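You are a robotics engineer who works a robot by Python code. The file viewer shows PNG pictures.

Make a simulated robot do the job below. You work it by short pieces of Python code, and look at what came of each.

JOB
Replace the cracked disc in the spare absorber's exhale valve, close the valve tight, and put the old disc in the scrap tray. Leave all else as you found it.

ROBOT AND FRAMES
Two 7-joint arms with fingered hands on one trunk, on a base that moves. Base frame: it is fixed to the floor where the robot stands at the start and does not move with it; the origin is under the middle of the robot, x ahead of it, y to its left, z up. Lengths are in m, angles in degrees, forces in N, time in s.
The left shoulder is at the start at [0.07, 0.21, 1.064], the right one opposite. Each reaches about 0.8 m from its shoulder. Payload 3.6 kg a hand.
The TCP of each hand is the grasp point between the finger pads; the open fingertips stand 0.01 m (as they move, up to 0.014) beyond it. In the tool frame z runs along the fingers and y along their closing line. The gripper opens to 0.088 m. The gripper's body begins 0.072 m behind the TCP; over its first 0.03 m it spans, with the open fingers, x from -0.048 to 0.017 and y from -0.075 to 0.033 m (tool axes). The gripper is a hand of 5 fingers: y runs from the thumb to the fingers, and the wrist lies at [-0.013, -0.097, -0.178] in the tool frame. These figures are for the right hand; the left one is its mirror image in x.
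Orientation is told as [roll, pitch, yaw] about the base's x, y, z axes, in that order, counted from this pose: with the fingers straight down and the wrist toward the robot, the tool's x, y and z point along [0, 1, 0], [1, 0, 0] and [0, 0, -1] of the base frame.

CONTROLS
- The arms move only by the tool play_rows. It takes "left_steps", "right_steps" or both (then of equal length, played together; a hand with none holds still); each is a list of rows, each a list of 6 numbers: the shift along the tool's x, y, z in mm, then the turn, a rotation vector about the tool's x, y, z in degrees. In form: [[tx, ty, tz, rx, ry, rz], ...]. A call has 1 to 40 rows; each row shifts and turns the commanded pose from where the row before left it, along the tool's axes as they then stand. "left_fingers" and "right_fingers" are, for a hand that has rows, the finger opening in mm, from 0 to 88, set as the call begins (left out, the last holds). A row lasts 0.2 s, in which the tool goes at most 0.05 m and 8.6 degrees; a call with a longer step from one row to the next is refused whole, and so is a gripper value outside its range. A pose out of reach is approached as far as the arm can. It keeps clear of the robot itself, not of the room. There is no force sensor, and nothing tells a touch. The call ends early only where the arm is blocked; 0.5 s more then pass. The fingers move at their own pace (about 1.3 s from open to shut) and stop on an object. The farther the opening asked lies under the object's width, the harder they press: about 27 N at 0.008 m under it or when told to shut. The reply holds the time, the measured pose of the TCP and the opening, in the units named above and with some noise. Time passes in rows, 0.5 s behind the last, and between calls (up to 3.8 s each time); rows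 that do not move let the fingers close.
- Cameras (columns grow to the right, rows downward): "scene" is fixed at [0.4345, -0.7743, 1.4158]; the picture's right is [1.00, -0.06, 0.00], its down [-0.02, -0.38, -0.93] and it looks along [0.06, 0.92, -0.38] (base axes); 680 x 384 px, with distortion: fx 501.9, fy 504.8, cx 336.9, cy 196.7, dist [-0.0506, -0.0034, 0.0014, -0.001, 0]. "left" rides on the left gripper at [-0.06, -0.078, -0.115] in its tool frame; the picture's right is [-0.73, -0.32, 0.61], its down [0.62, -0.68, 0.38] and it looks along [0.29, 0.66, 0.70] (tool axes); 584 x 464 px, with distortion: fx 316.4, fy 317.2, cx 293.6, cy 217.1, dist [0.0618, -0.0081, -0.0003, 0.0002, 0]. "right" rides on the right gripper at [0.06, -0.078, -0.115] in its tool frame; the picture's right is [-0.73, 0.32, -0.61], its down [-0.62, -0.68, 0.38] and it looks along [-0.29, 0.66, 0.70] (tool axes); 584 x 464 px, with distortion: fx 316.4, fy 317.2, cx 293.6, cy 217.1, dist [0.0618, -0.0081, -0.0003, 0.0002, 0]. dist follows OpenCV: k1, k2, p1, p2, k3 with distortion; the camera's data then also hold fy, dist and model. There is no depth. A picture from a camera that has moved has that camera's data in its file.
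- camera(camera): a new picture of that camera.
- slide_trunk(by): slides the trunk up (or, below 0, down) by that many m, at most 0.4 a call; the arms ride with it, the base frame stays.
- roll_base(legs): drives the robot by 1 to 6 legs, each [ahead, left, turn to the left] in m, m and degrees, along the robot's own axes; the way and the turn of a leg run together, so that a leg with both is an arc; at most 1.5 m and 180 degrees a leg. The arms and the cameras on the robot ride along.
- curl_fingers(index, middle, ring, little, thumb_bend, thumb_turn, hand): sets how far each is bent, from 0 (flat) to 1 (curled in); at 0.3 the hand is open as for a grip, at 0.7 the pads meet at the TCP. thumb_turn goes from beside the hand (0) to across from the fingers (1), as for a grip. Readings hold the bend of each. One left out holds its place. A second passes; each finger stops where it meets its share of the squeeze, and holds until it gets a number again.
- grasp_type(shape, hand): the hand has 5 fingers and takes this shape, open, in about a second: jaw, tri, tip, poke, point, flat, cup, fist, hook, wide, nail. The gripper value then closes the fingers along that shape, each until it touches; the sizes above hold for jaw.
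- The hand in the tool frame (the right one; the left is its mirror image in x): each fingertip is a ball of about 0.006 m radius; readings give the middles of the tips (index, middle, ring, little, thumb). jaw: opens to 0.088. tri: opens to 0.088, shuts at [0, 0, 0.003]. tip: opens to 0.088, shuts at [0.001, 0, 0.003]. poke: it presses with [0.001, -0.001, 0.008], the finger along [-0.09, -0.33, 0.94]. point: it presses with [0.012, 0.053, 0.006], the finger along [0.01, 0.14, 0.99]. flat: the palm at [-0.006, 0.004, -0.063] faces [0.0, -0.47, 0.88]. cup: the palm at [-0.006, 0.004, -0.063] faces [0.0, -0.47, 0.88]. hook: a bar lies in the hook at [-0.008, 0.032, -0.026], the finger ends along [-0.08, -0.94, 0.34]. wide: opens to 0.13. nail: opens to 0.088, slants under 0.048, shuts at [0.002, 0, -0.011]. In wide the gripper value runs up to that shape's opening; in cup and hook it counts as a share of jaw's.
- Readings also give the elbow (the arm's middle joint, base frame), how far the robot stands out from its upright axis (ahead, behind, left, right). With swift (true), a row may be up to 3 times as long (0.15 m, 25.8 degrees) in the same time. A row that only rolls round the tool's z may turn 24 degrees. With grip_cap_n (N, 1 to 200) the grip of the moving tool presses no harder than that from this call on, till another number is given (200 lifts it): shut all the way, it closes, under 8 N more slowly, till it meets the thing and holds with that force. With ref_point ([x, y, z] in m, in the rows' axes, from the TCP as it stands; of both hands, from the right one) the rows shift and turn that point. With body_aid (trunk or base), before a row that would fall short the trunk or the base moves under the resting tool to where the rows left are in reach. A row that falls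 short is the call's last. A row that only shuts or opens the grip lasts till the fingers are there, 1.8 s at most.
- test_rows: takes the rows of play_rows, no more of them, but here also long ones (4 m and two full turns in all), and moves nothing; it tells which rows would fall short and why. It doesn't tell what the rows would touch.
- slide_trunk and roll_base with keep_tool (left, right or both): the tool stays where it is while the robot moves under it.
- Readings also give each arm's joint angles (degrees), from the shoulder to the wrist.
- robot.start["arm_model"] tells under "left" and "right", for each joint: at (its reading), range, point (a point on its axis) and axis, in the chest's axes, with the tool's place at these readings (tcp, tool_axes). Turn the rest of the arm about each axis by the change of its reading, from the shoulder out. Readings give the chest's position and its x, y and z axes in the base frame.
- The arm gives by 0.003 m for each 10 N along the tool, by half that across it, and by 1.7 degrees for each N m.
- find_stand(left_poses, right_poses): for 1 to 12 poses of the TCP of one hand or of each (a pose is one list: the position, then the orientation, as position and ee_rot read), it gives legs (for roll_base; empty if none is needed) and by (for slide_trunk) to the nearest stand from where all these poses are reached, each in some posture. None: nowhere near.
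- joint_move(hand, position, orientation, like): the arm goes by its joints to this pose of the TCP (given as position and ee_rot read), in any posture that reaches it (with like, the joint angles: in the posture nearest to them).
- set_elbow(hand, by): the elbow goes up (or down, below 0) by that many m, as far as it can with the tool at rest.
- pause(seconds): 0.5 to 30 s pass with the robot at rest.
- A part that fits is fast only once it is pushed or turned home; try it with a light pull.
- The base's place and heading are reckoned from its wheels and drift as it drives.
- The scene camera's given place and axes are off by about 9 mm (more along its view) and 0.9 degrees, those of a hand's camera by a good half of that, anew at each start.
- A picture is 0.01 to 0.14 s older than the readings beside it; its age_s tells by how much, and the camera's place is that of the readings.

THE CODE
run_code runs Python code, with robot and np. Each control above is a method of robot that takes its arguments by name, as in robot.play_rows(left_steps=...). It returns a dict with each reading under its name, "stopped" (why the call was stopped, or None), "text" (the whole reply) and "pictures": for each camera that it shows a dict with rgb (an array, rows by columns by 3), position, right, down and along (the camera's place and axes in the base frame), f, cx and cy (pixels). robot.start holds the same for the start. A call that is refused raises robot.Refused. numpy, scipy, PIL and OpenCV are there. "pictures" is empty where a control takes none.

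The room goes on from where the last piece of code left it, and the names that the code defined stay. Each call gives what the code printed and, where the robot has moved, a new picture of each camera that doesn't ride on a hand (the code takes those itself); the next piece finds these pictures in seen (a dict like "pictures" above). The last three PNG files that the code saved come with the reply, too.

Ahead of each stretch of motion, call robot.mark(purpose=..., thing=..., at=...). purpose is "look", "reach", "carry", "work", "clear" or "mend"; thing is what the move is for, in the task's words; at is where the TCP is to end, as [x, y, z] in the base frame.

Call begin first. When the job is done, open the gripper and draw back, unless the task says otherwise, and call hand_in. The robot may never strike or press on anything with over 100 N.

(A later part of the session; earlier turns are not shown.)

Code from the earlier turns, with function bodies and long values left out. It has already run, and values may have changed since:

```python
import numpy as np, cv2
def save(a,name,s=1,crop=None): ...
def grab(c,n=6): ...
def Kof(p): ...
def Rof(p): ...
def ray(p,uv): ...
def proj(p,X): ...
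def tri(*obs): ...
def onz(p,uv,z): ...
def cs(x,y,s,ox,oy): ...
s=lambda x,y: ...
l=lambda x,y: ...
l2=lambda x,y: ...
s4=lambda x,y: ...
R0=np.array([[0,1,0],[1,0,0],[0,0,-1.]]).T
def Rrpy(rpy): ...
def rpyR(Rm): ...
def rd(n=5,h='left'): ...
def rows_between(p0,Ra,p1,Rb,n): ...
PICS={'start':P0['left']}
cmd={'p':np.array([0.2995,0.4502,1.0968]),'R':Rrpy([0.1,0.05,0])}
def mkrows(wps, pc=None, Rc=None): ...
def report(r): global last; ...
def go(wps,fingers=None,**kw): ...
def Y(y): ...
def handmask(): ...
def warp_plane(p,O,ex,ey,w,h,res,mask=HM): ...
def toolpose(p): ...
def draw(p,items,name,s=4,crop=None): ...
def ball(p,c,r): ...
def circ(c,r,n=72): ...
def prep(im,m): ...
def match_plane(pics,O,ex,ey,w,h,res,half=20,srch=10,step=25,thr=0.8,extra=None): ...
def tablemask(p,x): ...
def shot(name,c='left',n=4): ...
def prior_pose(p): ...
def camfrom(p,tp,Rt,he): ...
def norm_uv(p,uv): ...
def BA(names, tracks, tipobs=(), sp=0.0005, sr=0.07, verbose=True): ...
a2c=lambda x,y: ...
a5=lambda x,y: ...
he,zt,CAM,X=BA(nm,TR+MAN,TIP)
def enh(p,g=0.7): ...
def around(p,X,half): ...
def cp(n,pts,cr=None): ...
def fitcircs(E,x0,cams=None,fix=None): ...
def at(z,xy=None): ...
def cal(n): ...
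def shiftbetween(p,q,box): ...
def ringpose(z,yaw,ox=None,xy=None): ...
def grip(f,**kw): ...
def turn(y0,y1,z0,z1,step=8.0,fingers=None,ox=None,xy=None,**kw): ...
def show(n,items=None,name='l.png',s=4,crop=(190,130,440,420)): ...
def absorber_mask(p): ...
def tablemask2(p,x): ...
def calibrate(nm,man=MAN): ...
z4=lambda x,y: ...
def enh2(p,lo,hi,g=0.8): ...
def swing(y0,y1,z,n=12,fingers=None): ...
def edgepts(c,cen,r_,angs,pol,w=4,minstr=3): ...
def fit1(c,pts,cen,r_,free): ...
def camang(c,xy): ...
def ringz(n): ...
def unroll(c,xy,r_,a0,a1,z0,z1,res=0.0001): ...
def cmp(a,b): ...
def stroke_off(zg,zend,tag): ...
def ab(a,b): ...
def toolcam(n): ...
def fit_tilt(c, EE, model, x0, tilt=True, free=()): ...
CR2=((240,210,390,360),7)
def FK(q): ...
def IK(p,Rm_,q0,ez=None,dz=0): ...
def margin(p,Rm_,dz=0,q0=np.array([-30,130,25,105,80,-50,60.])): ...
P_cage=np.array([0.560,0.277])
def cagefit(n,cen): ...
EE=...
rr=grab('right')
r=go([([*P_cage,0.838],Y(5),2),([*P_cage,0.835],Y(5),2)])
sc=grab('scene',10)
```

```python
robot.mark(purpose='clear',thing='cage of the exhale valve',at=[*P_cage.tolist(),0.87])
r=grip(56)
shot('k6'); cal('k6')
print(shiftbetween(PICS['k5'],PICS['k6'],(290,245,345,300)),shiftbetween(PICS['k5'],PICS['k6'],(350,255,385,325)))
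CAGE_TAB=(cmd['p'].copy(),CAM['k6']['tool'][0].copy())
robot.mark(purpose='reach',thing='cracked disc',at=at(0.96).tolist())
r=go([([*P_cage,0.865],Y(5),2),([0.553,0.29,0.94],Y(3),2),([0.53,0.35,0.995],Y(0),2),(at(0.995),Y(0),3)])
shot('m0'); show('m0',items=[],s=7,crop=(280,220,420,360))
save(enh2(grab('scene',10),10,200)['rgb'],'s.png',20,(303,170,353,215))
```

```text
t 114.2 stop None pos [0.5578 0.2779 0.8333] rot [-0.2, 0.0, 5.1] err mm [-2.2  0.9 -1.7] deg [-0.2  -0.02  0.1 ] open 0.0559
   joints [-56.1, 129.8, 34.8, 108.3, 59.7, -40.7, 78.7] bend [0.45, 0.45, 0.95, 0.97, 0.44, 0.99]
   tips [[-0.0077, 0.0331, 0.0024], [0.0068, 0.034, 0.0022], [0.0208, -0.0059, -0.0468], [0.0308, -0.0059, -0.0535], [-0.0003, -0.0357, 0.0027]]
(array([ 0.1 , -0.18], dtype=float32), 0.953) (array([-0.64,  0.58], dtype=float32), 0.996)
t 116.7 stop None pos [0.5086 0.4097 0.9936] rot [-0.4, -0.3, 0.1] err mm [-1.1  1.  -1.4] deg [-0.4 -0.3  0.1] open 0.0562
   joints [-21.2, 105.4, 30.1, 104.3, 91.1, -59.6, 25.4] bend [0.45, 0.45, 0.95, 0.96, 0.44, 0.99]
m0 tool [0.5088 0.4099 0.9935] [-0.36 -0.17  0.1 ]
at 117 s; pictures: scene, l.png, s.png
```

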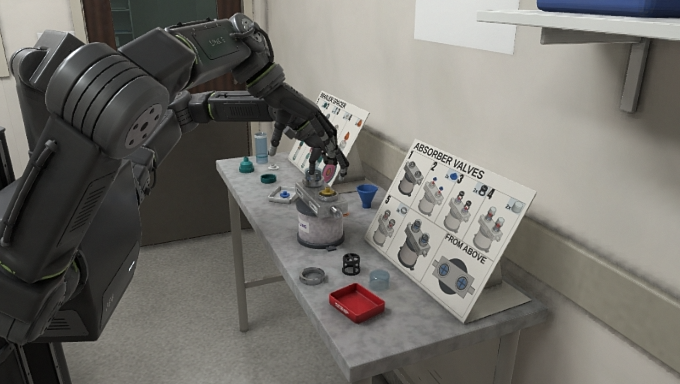

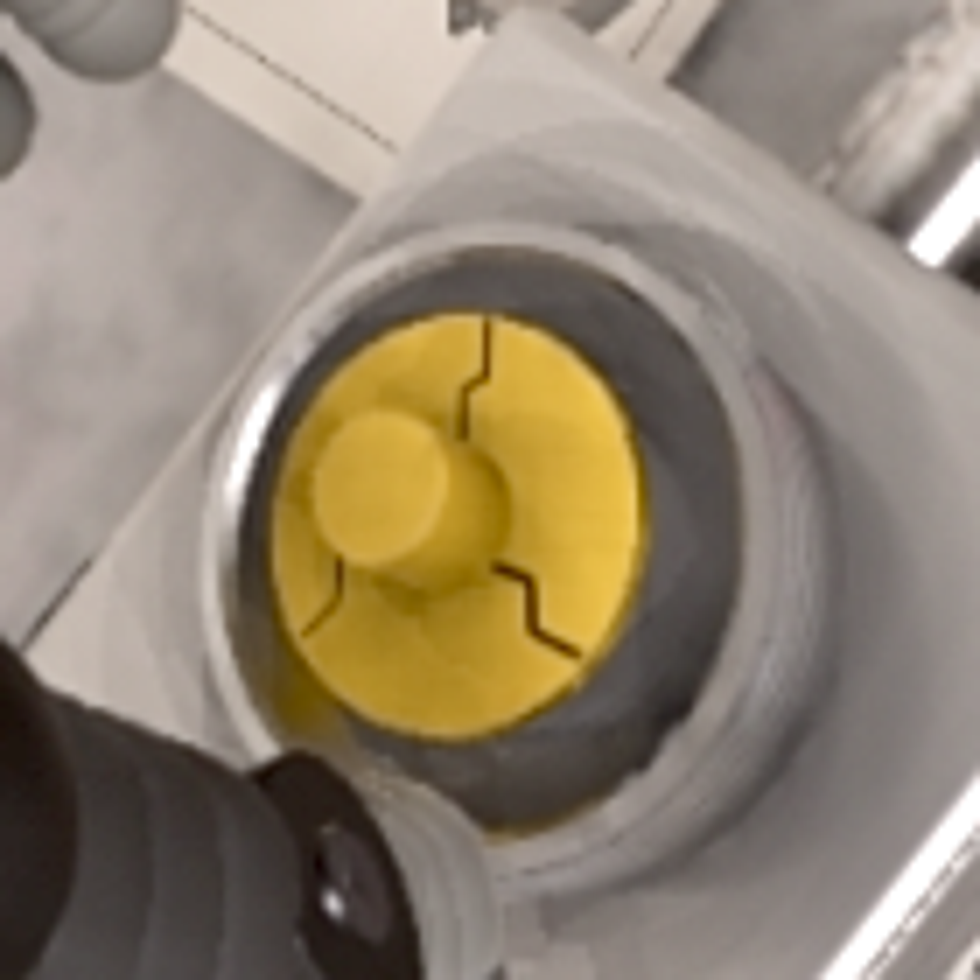

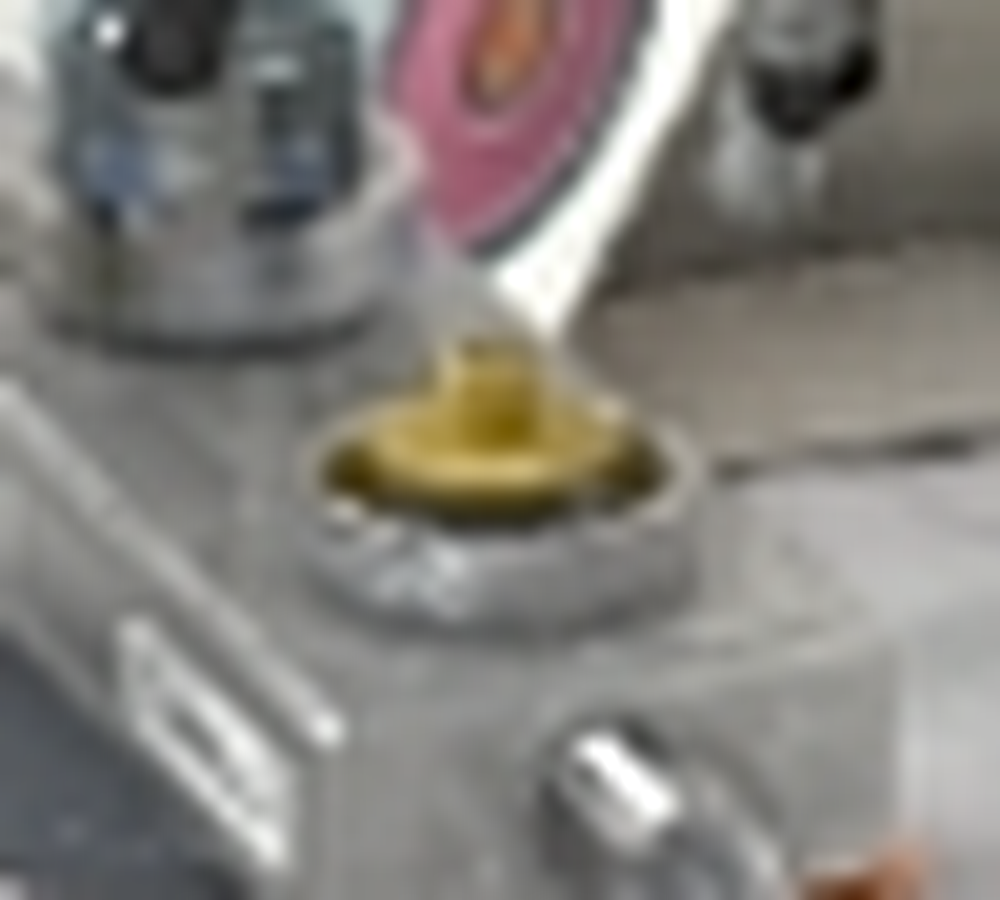

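```python
CM=((280,220,420,360),7)
E2={'disc':cp('m0',[(272,530),(290,440),(350,360),(420,320),(480,313),(560,345),(620,420),(640,510),(625,600),(580,675),(510,725),(440,738),(360,715),(295,635)],CM),
 'knob':cp('m0',[(313,495),(330,440),(385,408),(432,430),(448,480),(430,540),(378,567),(332,545)],CM),
 'kbase':cp('m0',[(470,448),(503,482),(510,525),(490,572),(440,597)],CM),
 'rim_in':cp('m0',[(240,520),(275,400),(350,305),(430,258),(510,245),(600,272),(690,350),(735,450),(743,560),(712,680),(650,770),(560,828),(500,838)],CM),
 'rim_out':cp('m0',[(202,540),(225,420),(320,290),(420,235),(520,222),(610,245)],CM)}
def fitfix(E,xy,cams=None):
    cams=cams or CAM; out={}
    for k,v in E.items():
        c=cams[v[0][0]]; f=fit1(c,[u for _,u in v],[*xy,0.95],0.015,'zr'); g=fit1(c,[u for _,u in v],f[0][:3],f[0][3],'xyr'); print(k,f,g); out[k]=f[0]
    return out
G=fitfix(E2,[0.5099,0.4089])
```

```text
disc (array([0.5099, 0.4089, 0.9522, 0.0167]), 0.13, 14) (array([0.5099, 0.4089, 0.9522, 0.0167]), 0.12, 14)
knob (array([0.5099, 0.4089, 0.9625, 0.0061]), 0.06, 8) (array([0.5099, 0.4089, 0.9625, 0.0061]), 0.05, 8)
kbase (array([0.5099, 0.4089, 0.9522, 0.0059]), 0.14, 5) (array([0.5099, 0.4093, 0.9522, 0.0061]), 0.02, 5)
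rim_in (array([0.5099, 0.4089, 0.9482, 0.0235]), 0.32, 13) (array([0.5099, 0.409 , 0.9482, 0.0235]), 0.3, 13)
rim_out (array([0.5099, 0.4089, 0.95  , 0.0256]), 0.11, 6) (array([0.5101, 0.4088, 0.95  , 0.0254]), 0.13, 6)
at 117 s; pictures: none, as the robot has not moved
```

```python
AX=np.array([0.5099,0.4089])
o=np.array([0.0005,-0.001])
r=go([(at(0.975,AX+o),Y(0),3),(at(0.9642,AX+o),Y(0),3)],fingers=26)
print(r['left_fingertips'])
shot('m1')
def discitems(xy,z=0.9522,col=(0,255,0)): return [(circ([*xy,z],0.0167),col),(circ([*xy,z+0.0103],0.006,36),col)]
show('m1',items=discitems(AX),s=7,crop=(260,200,400,350))
save(enh2(grab('scene',10),10,200)['rgb'],'s.png',20,(303,165,353,210))
```

```text
t 118.3 stop None pos [0.5078 0.4088 0.9621] rot [-0.4, -0.2, 0.2] err mm [-2.6  0.9 -2.1] deg [-0.4 -0.2  0.2] open 0.0264
   joints [-23.4, 104.0, 28.0, 106.1, 87.5, -56.1, 27.3] bend [0.58, 0.58, 0.95, 0.96, 0.58, 1.0]
[[-0.0065, 0.0188, 0.0033], [0.007, 0.0191, 0.003], [0.0206, -0.006, -0.0472], [0.0317, -0.007, -0.0516], [-0.0001, -0.0188, 0.0019]]
m1 tool [0.508  0.4091 0.963 ] [-0.32 -0.08  0.15]
at 118 s; pictures: scene, l.png, s.png
```

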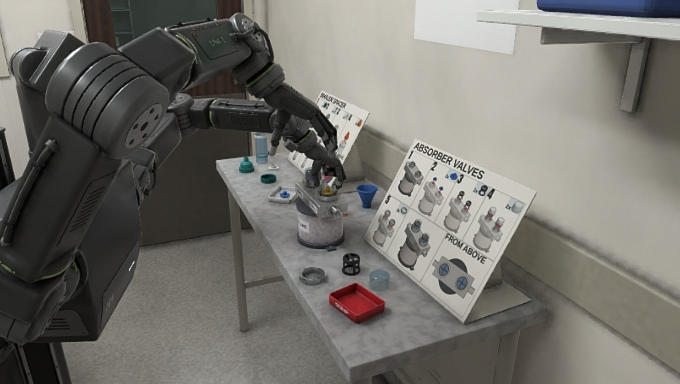

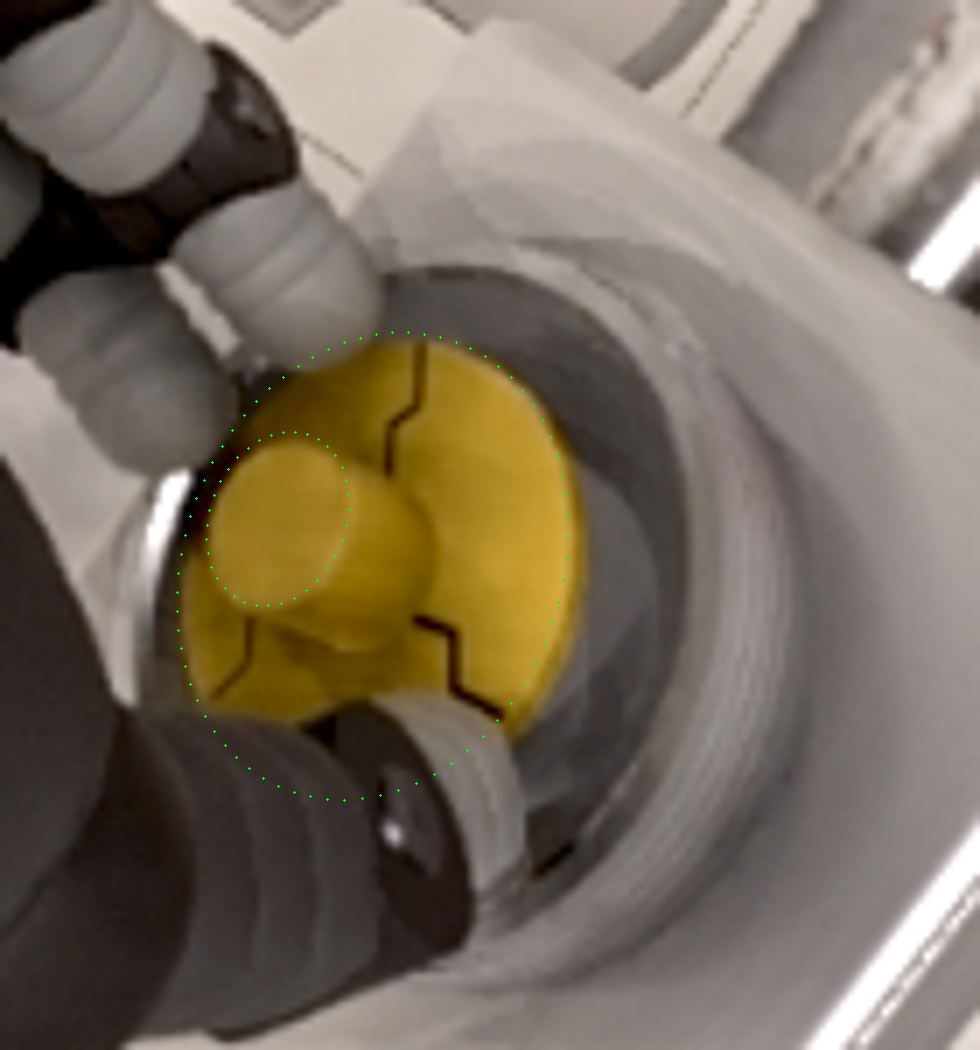

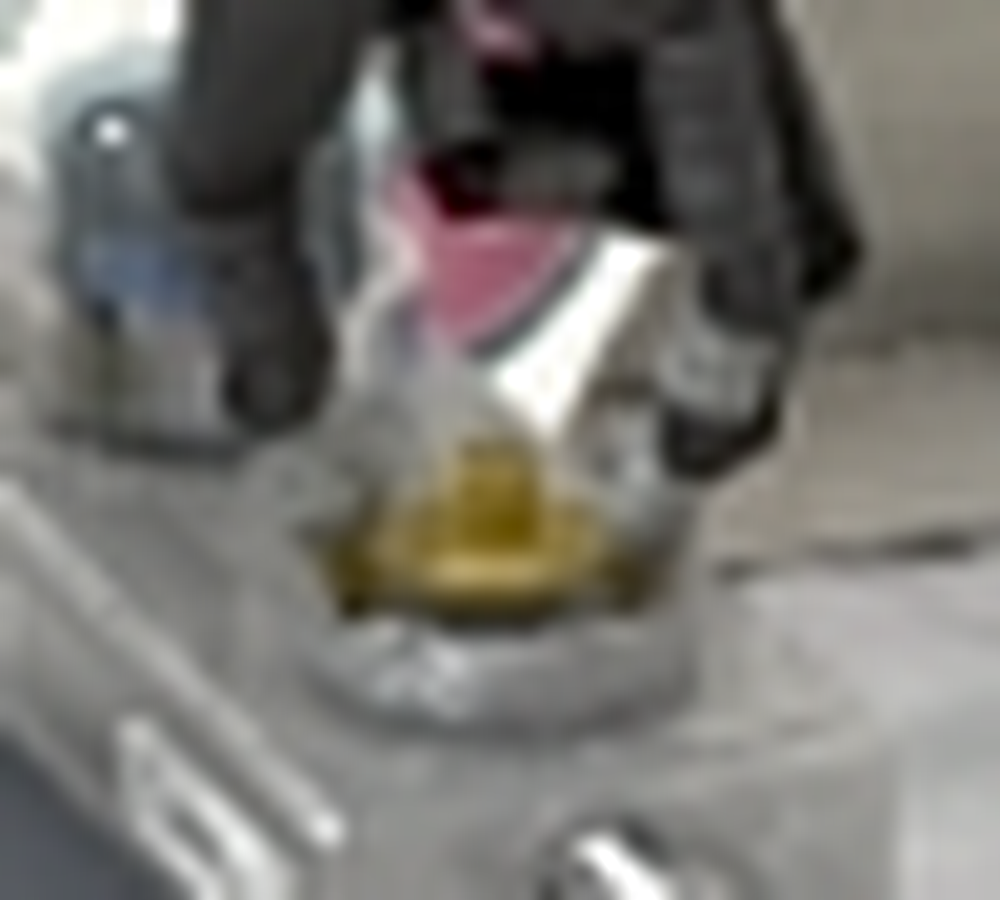

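```python
p=cmd['p']+np.array([0.0008,0,-0.0007])
r=go([(p,Y(0),1),(p,Y(0),5)],fingers=0,grip_cap_n=5); print(r['left_fingertips'])
shot('m2')
show('m2',items=discitems(AX),s=7,crop=(260,200,400,350))
save(enh2(grab('scene',10),10,200)['rgb'],'s.png',20,(303,165,353,210))
```

```text
t 119.9 stop None pos [0.5096 0.4093 0.9619] rot [-0.3, -0.2, 0.0] err mm [-1.6  1.4 -1.6] deg [-0.3 -0.2 -0. ] open 0.0168
   joints [-23.7, 104.4, 28.1, 105.7, 87.9, -55.7, 27.1] bend [0.63, 0.6, 0.99, 1.0, 0.63, 1.0]
[[-0.0074, 0.014, 0.003], [0.0074, 0.0163, 0.0038], [0.0207, -0.0061, -0.0521], [0.0306, -0.006, -0.057], [0.0004, -0.015, 0.0029]]
m2 tool [0.5098 0.4089 0.9618] [-0.25 -0.1   0.02]
at 120 s; pictures: scene, l.png, s.png
```

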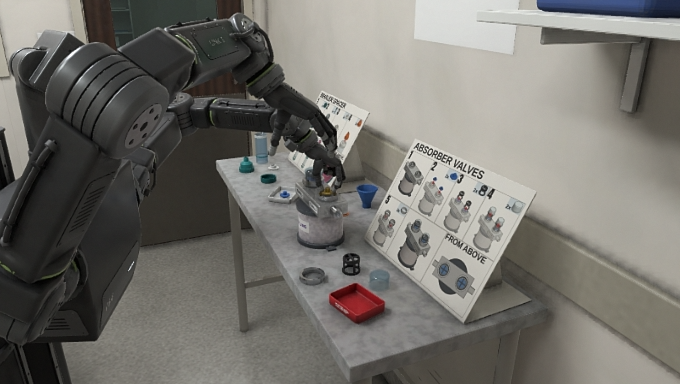

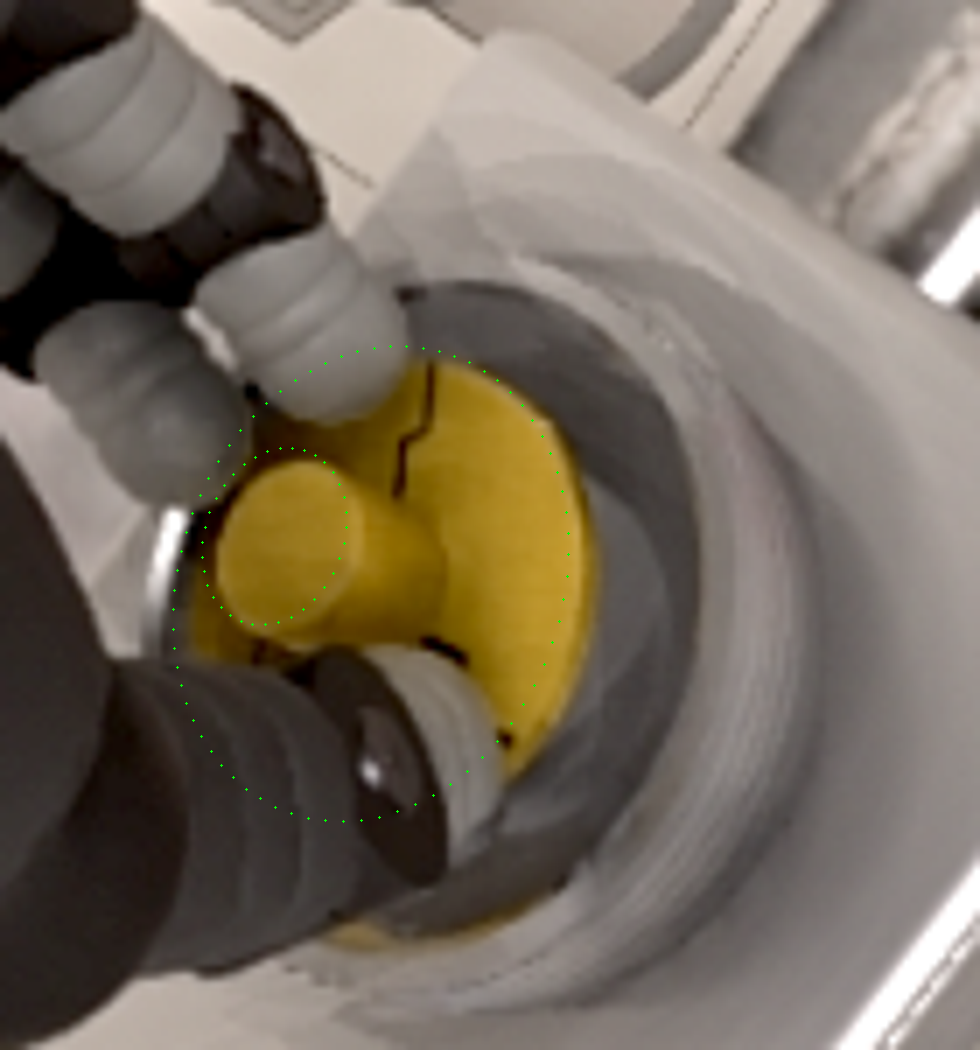

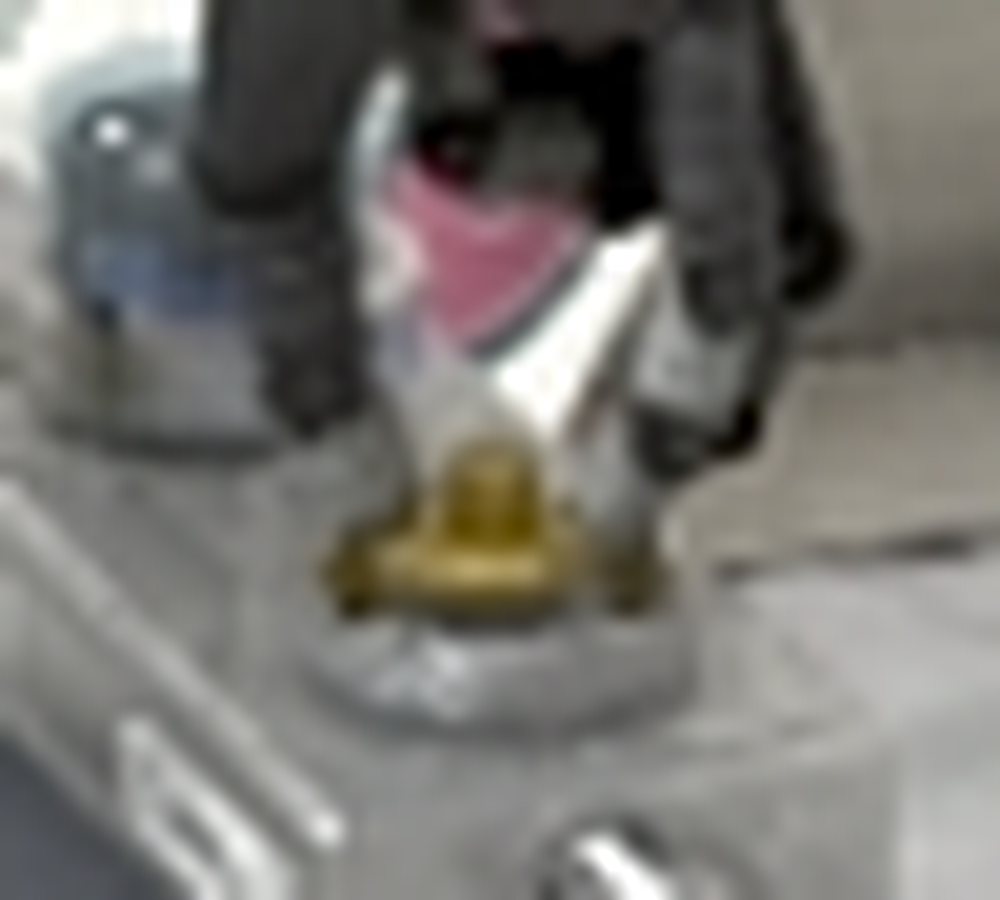

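```python
r=grip(0)
shot('m3')
show('m3',items=discitems(AX),s=7,crop=(260,200,400,350))
save(enh2(grab('scene',10),10,200)['rgb'],'s.png',20,(303,165,353,210))
```

```text
t 120.3 stop None pos [0.5096 0.4093 0.9619] rot [-0.3, -0.2, 0.0] err mm [-1.6  1.4 -1.6] deg [-0.3 -0.2 -0. ] open 0.0168
   joints [-23.7, 104.4, 28.1, 105.7, 87.9, -55.7, 27.1] bend [0.63, 0.6, 1.0, 1.0, 0.63, 1.0]
   tips [[-0.0074, 0.014, 0.003], [0.0074, 0.0163, 0.0038], [0.0207, -0.006, -0.053], [0.0306, -0.0053, -0.0582], [0.0004, -0.015, 0.0029]]
m3 tool [0.5098 0.4089 0.9618] [-0.24 -0.1   0.02]
at 120 s; pictures: scene, l.png, s.png
```

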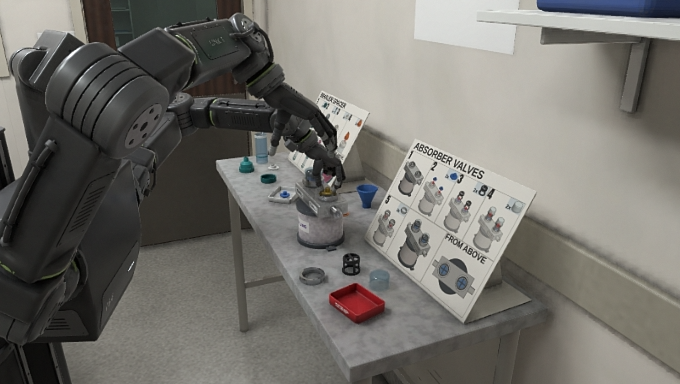

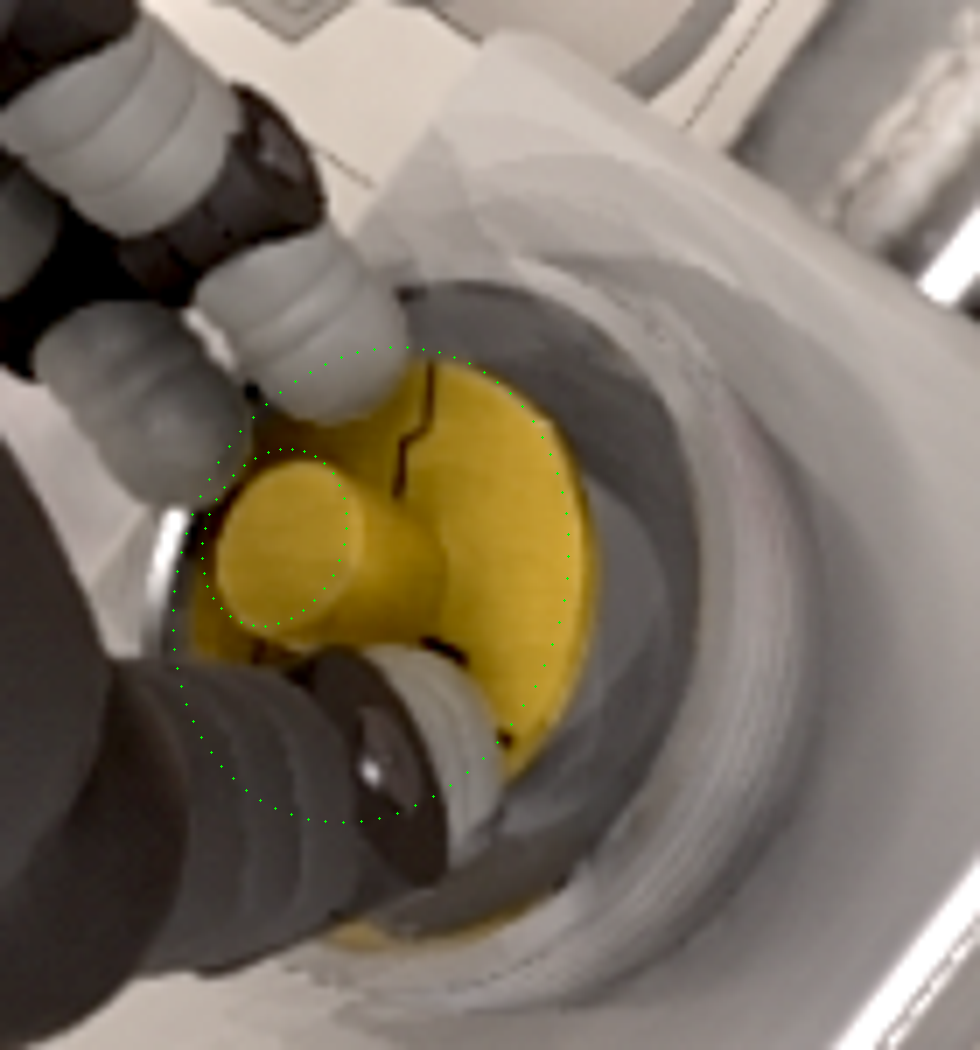

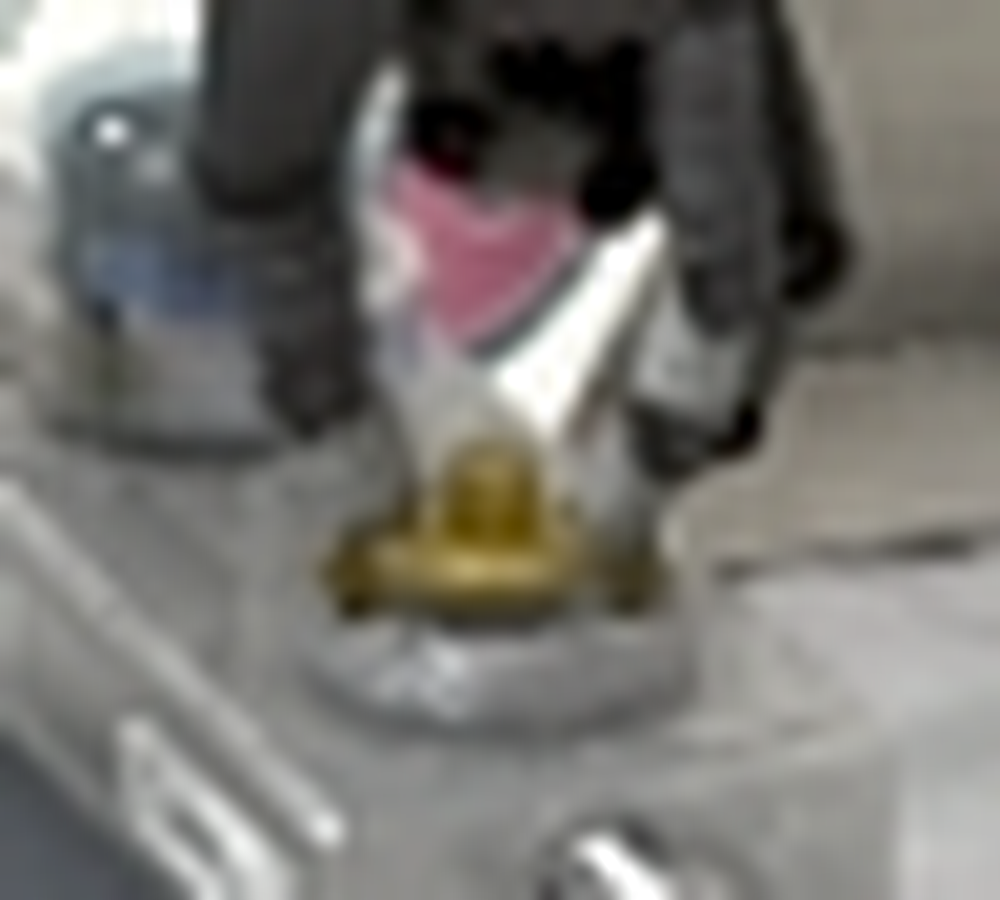

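```python
p=cmd['p']+np.array([-0.0005,0,0.0012])
r=go([(p,Y(0),1),(p,Y(0),4)],fingers=0,grip_cap_n=8); print(r['left_fingertips'])
shot('m4')
show('m4',items=discitems(AX),s=7,crop=(260,200,400,350))
save(enh2(grab('scene',10),10,200)['rgb'],'s.png',20,(303,165,353,210))
```

```text
t 121.4 stop None pos [0.5109 0.4107 0.9639] rot [-0.3, -0.2, 0.1] err mm [ 0.2  2.8 -0.8] deg [-0.3 -0.2  0.1] open 0.0171
   joints [-23.6, 104.3, 28.1, 105.6, 87.9, -55.8, 27.0] bend [0.63, 0.61, 1.0, 1.0, 0.62, 1.0]
[[-0.0081, 0.0128, 0.0024], [0.0074, 0.0163, 0.0028], [0.0206, -0.0041, -0.0551], [0.0309, -0.0057, -0.0588], [0.0005, -0.0164, 0.0022]]
m4 tool [0.5104 0.4096 0.9636] [-0.22 -0.12  0.06]
at 121 s; pictures: scene, l.png, s.png
```

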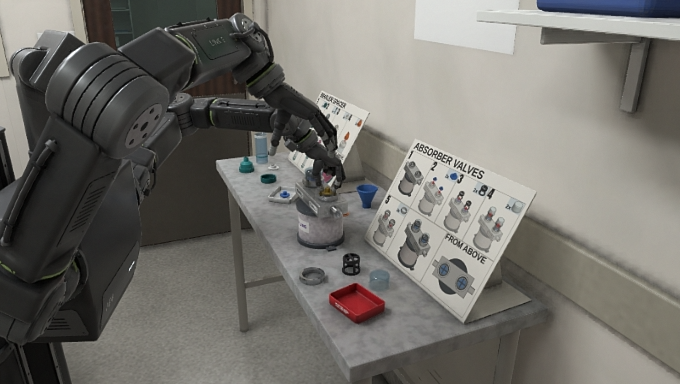

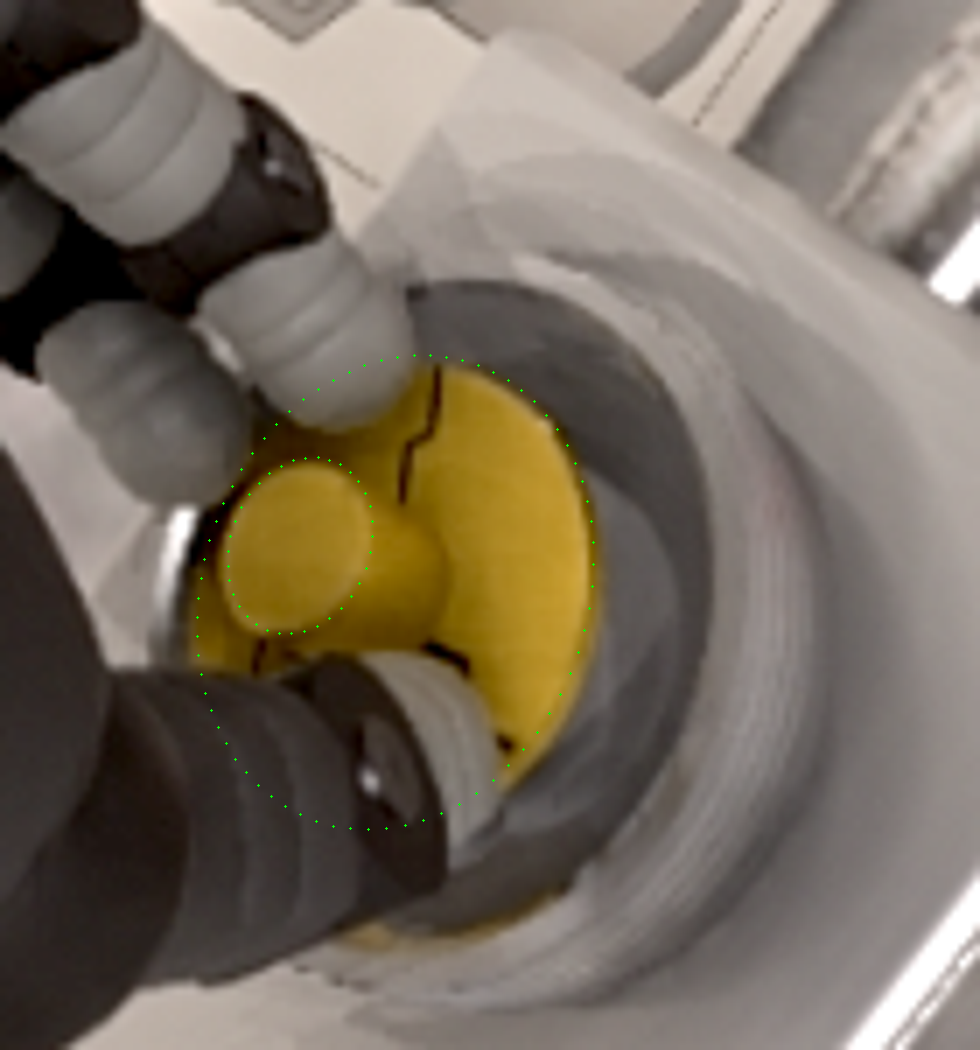

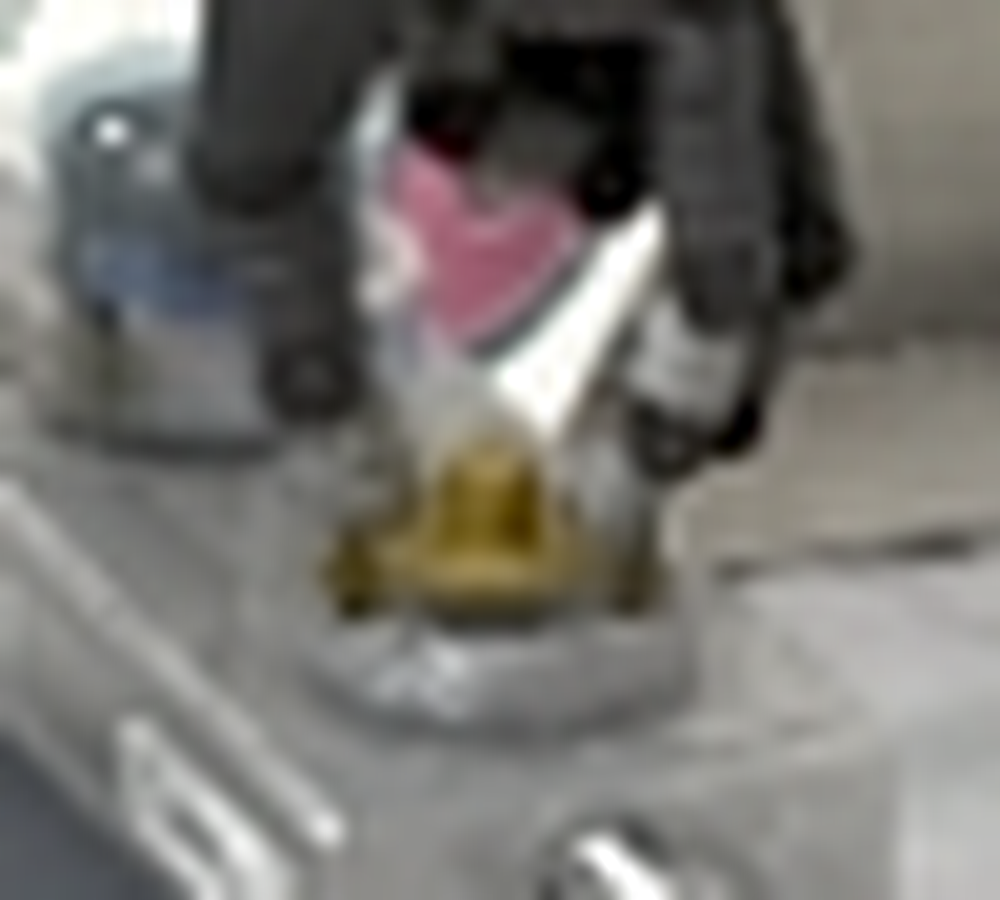

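```python
CM2=((260,200,400,350),7)
def yellow(p):
    q=dict(p); f=p['rgb'].astype(float); y=np.clip(((f[...,0]+f[...,1])/2-f[...,2])/(f.sum(2)/3+10)*120,0,255); q['rgb']=np.dstack([y]*3); return q
EE={'disc':cp('m4',[(440,364),(500,382),(555,435),(585,510),(590,590),(572,680),(535,755)],CM2),
    'knob':cp('m4',[(222,565),(240,505),(280,468),(320,461),(358,485),(370,535),(352,595),(315,630),(275,637),(238,615)],CM2)}
x=fit_tilt(toolcam('m4'),EE,{'disc':(0,0.0167),'knob':(0.0103,0.0061)},[0,0,-0.011],tilt=False)
EE={'disc':cp('m1',[(425,338),(480,357),(540,410),(572,485),(578,570),(558,660),(520,725),(182,600),(195,680)],CM2),
    'knob':cp('m1',[(208,540),(226,482),(265,445),(305,438),(342,462),(355,510),(338,570),(300,605),(260,612),(224,590)],CM2)}
x=fit_tilt(toolcam('m1'),EE,{'disc':(0,0.0167),'knob':(0.0103,0.0061)},[0,0,-0.011],tilt=False)
c=toolcam('m4')
draw(enh(c),[(ball(c,R0@t,0.006),(0,255,0)) for t in PICS['m4']['tips'][[0,1,4]]],'l.png',7,(260,200,400,350))
print(last['text'])
```

```text
centre [-0.0012 -0.0007 -0.0106] tilt [0. 0.] free [] rms 0.21
centre [ 0.0002 -0.001  -0.0094] tilt [-0.  0.] free [] rms 0.19
clock: 121.4
left_position: [0.5109, 0.4107, 0.9639]
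left_ee_rot: [-0.3, -0.2, 0.1]
left_opening: 0.0171
left_shape: tri
left_bend: [0.63, 0.61, 1.0, 1.0, 0.62, 1.0]
left_fingertips: [[-0.0081, 0.0128, 0.0024], [0.0074, 0.0163, 0.0028], [0.0206, -0.0041, -0.0551], [0.0309, -0.0057, -0.0588], [0.0005, -0.0164, 0.0022]]
left_joint angles: [-23.6, 104.3, 28.1, 105.6, 87.9, -55.8, 27.0]
left_elbow: [0.1306, 0.505, 1.135]
right_position: [0.4445, 0.0487, 1.1724]
right_ee_rot: [-0.1, 0.2, -0.2]
right_opening: 0.0873
right_shape: jaw
right_bend: [0.3, 0.3, 0.3, 0.3, 0.3, 0.97]
right_fingertips: [[0.0044, 0.0488, 0.0019], [-0.0091, 0.0501, 0.0023], [-0.0231, 0.0505, 0.0005], [-0.0355, 0.0481, -0.0158], [0.0001, -0.0506, 0.001]]
right_joint angles: [147.3, 10.6, -103.7, 89.3, 110.2, -81.0, 74.8]
right_elbow: [0.2412, -0.2373, 1.3195]
left joints allow a turn about the tool's z of: [80.0, -90.0]
trunk travel left (down, up): [-0.6, 0.34]
robot x, y, heading: [-0.0014, 0.0035, -0.2]
stands out: [0.558, 0.267, 0.575, 0.3]
chest position: [0.0018, 0.0009, 1.0638]
chest axes: [[1.0, 0.0, -0.0022], [0.0, 1.0, -0.0016], [0.0022, 0.0016, 1.0]]
at 121 s; pictures: l.png
```

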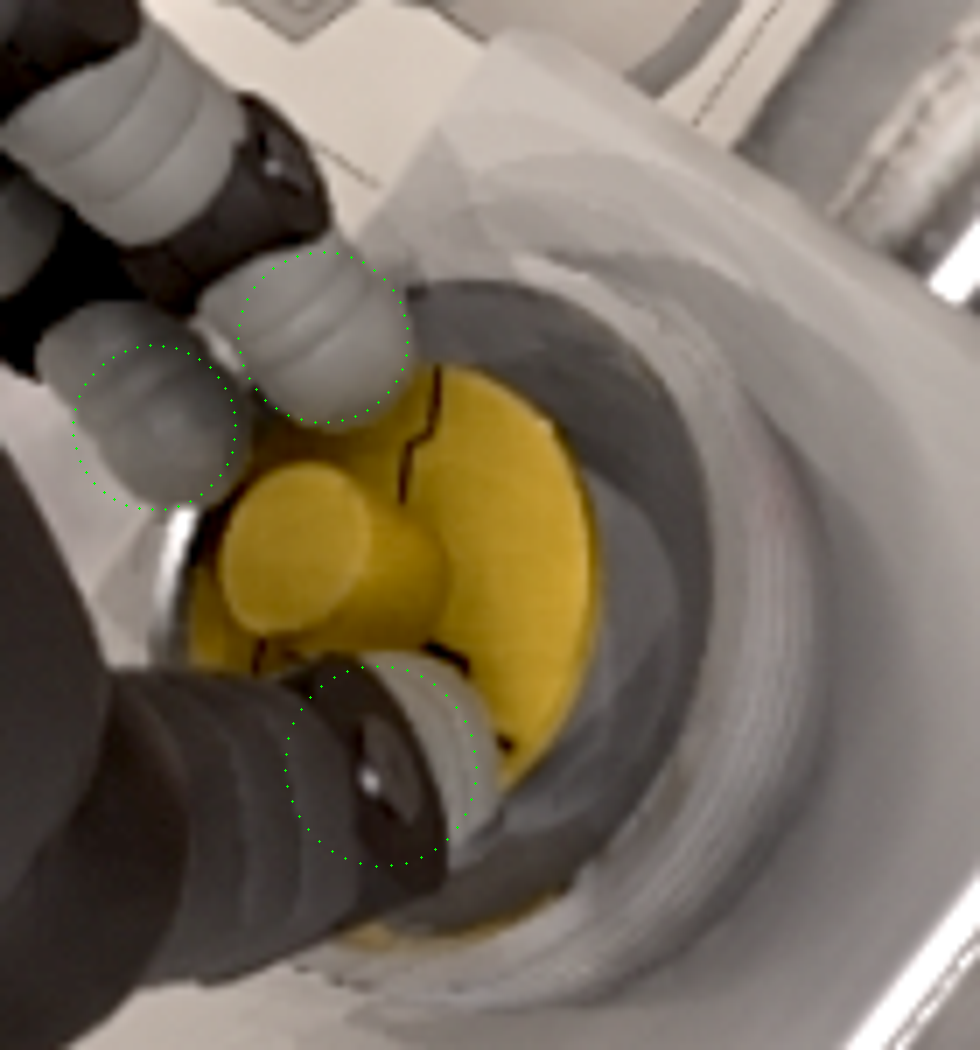

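```python
r=grip(5,grip_cap_n=200)
shot('m5')
show('m5',items=discitems(AX),s=7,crop=(260,200,400,350))
save(enh2(grab('scene',10),10,200)['rgb'],'s.png',20,(303,165,353,210))
```

```text
t 122.3 stop None pos [0.5108 0.4086 0.9637] rot [-0.4, -0.1, 0.1] err mm [ 0.1  0.7 -1. ] deg [-0.4 -0.1  0.1] open 0.0116
   joints [-23.6, 104.3, 28.1, 105.7, 87.8, -55.7, 27.1] bend [0.65, 0.6, 1.0, 1.0, 0.62, 1.0]
   tips [[-0.0089, 0.0119, 0.0026], [0.0035, 0.017, 0.0042], [0.0206, -0.0041, -0.0551], [0.0309, -0.0057, -0.0588], [0.0042, -0.0148, 0.0014]]
m5 tool [0.5102 0.4093 0.9636] [-0.32 -0.09  0.12]
at 122 s; pictures: scene, l.png, s.png
```

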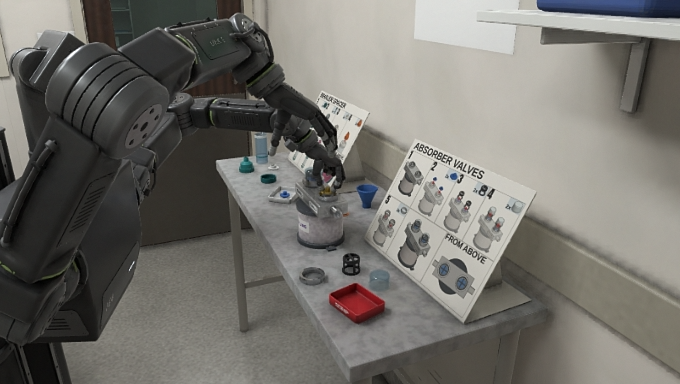

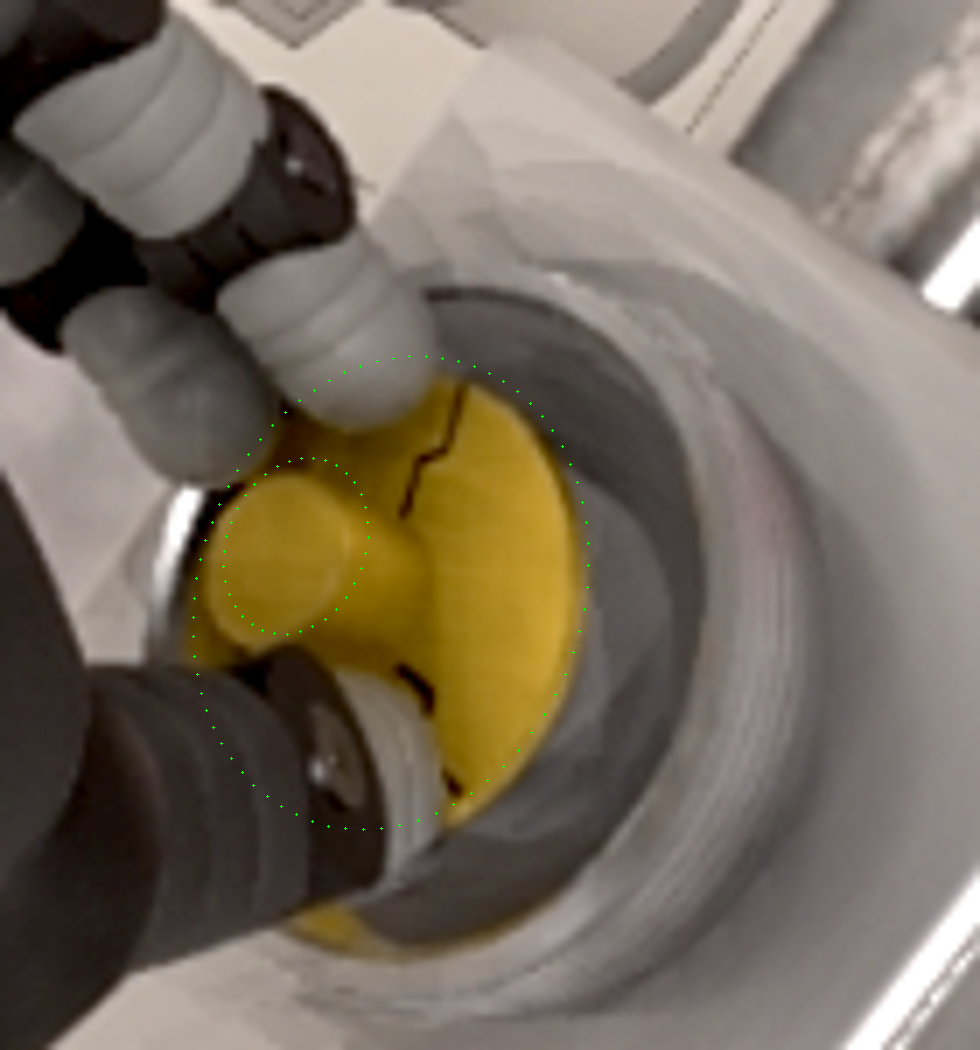

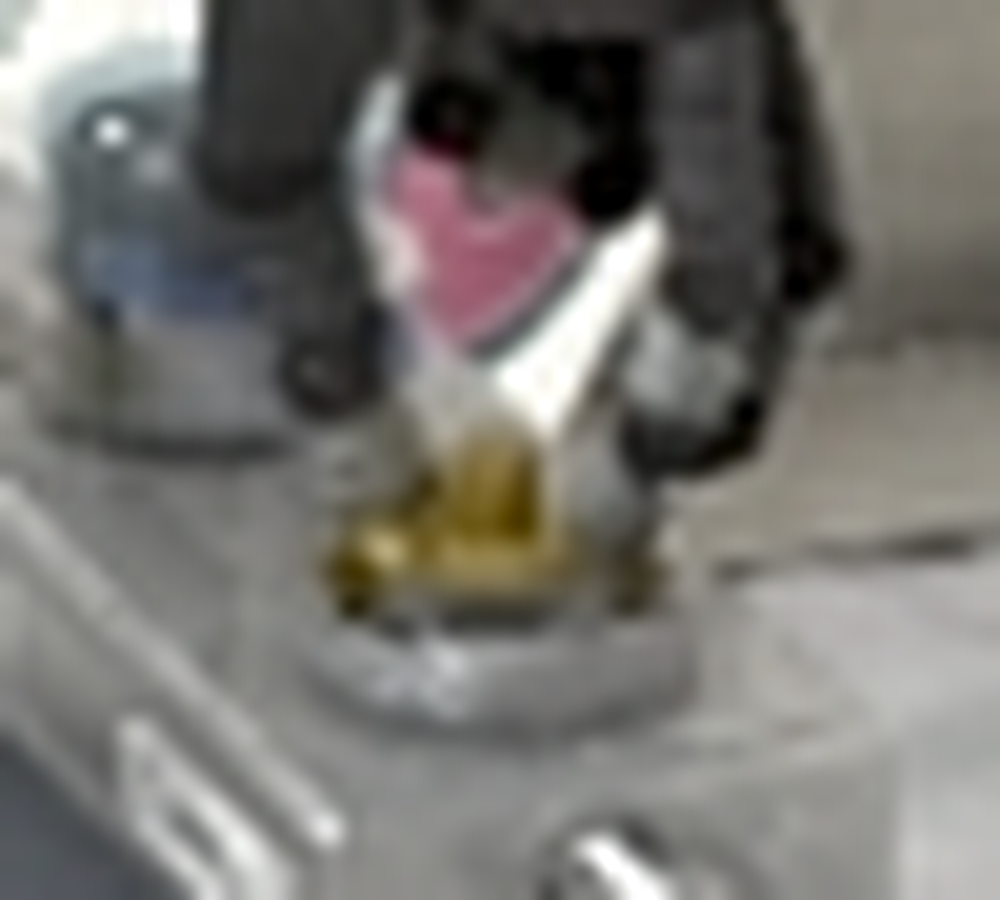

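```python
robot.mark(purpose='carry',thing='cracked disc',at=[0.555,0.115,0.82])
p=cmd['p'].copy()
r=go([(p+[-0.0005,0,0.008],Y(0),2)]); print(r['left_fingertips'])
shot('m6')
show('m6',items=discitems(AX),s=7,crop=(260,200,400,350))
save(enh2(grab('scene',10),10,200)['rgb'],'s.png',20,(303,165,353,210))
```

```text
t 123.2 stop None pos [0.5106 0.4097 0.9703] rot [-0.4, -0.1, 0.1] err mm [ 0.4  1.8 -2.4] deg [-0.4 -0.1  0.1] open 0.0123
   joints [-23.0, 104.7, 28.4, 105.5, 88.6, -56.6, 26.8] bend [0.63, 0.62, 1.0, 1.0, 0.62, 1.0]
[[-0.0089, 0.0119, 0.0026], [0.0101, 0.0144, 0.0033], [0.0206, -0.0041, -0.0551], [0.0309, -0.0057, -0.0588], [0.0047, -0.014, 0.0014]]
m6 tool [0.51   0.4094 0.9696] [-0.31 -0.09  0.13]
at 123 s; pictures: scene, l.png, s.png
```

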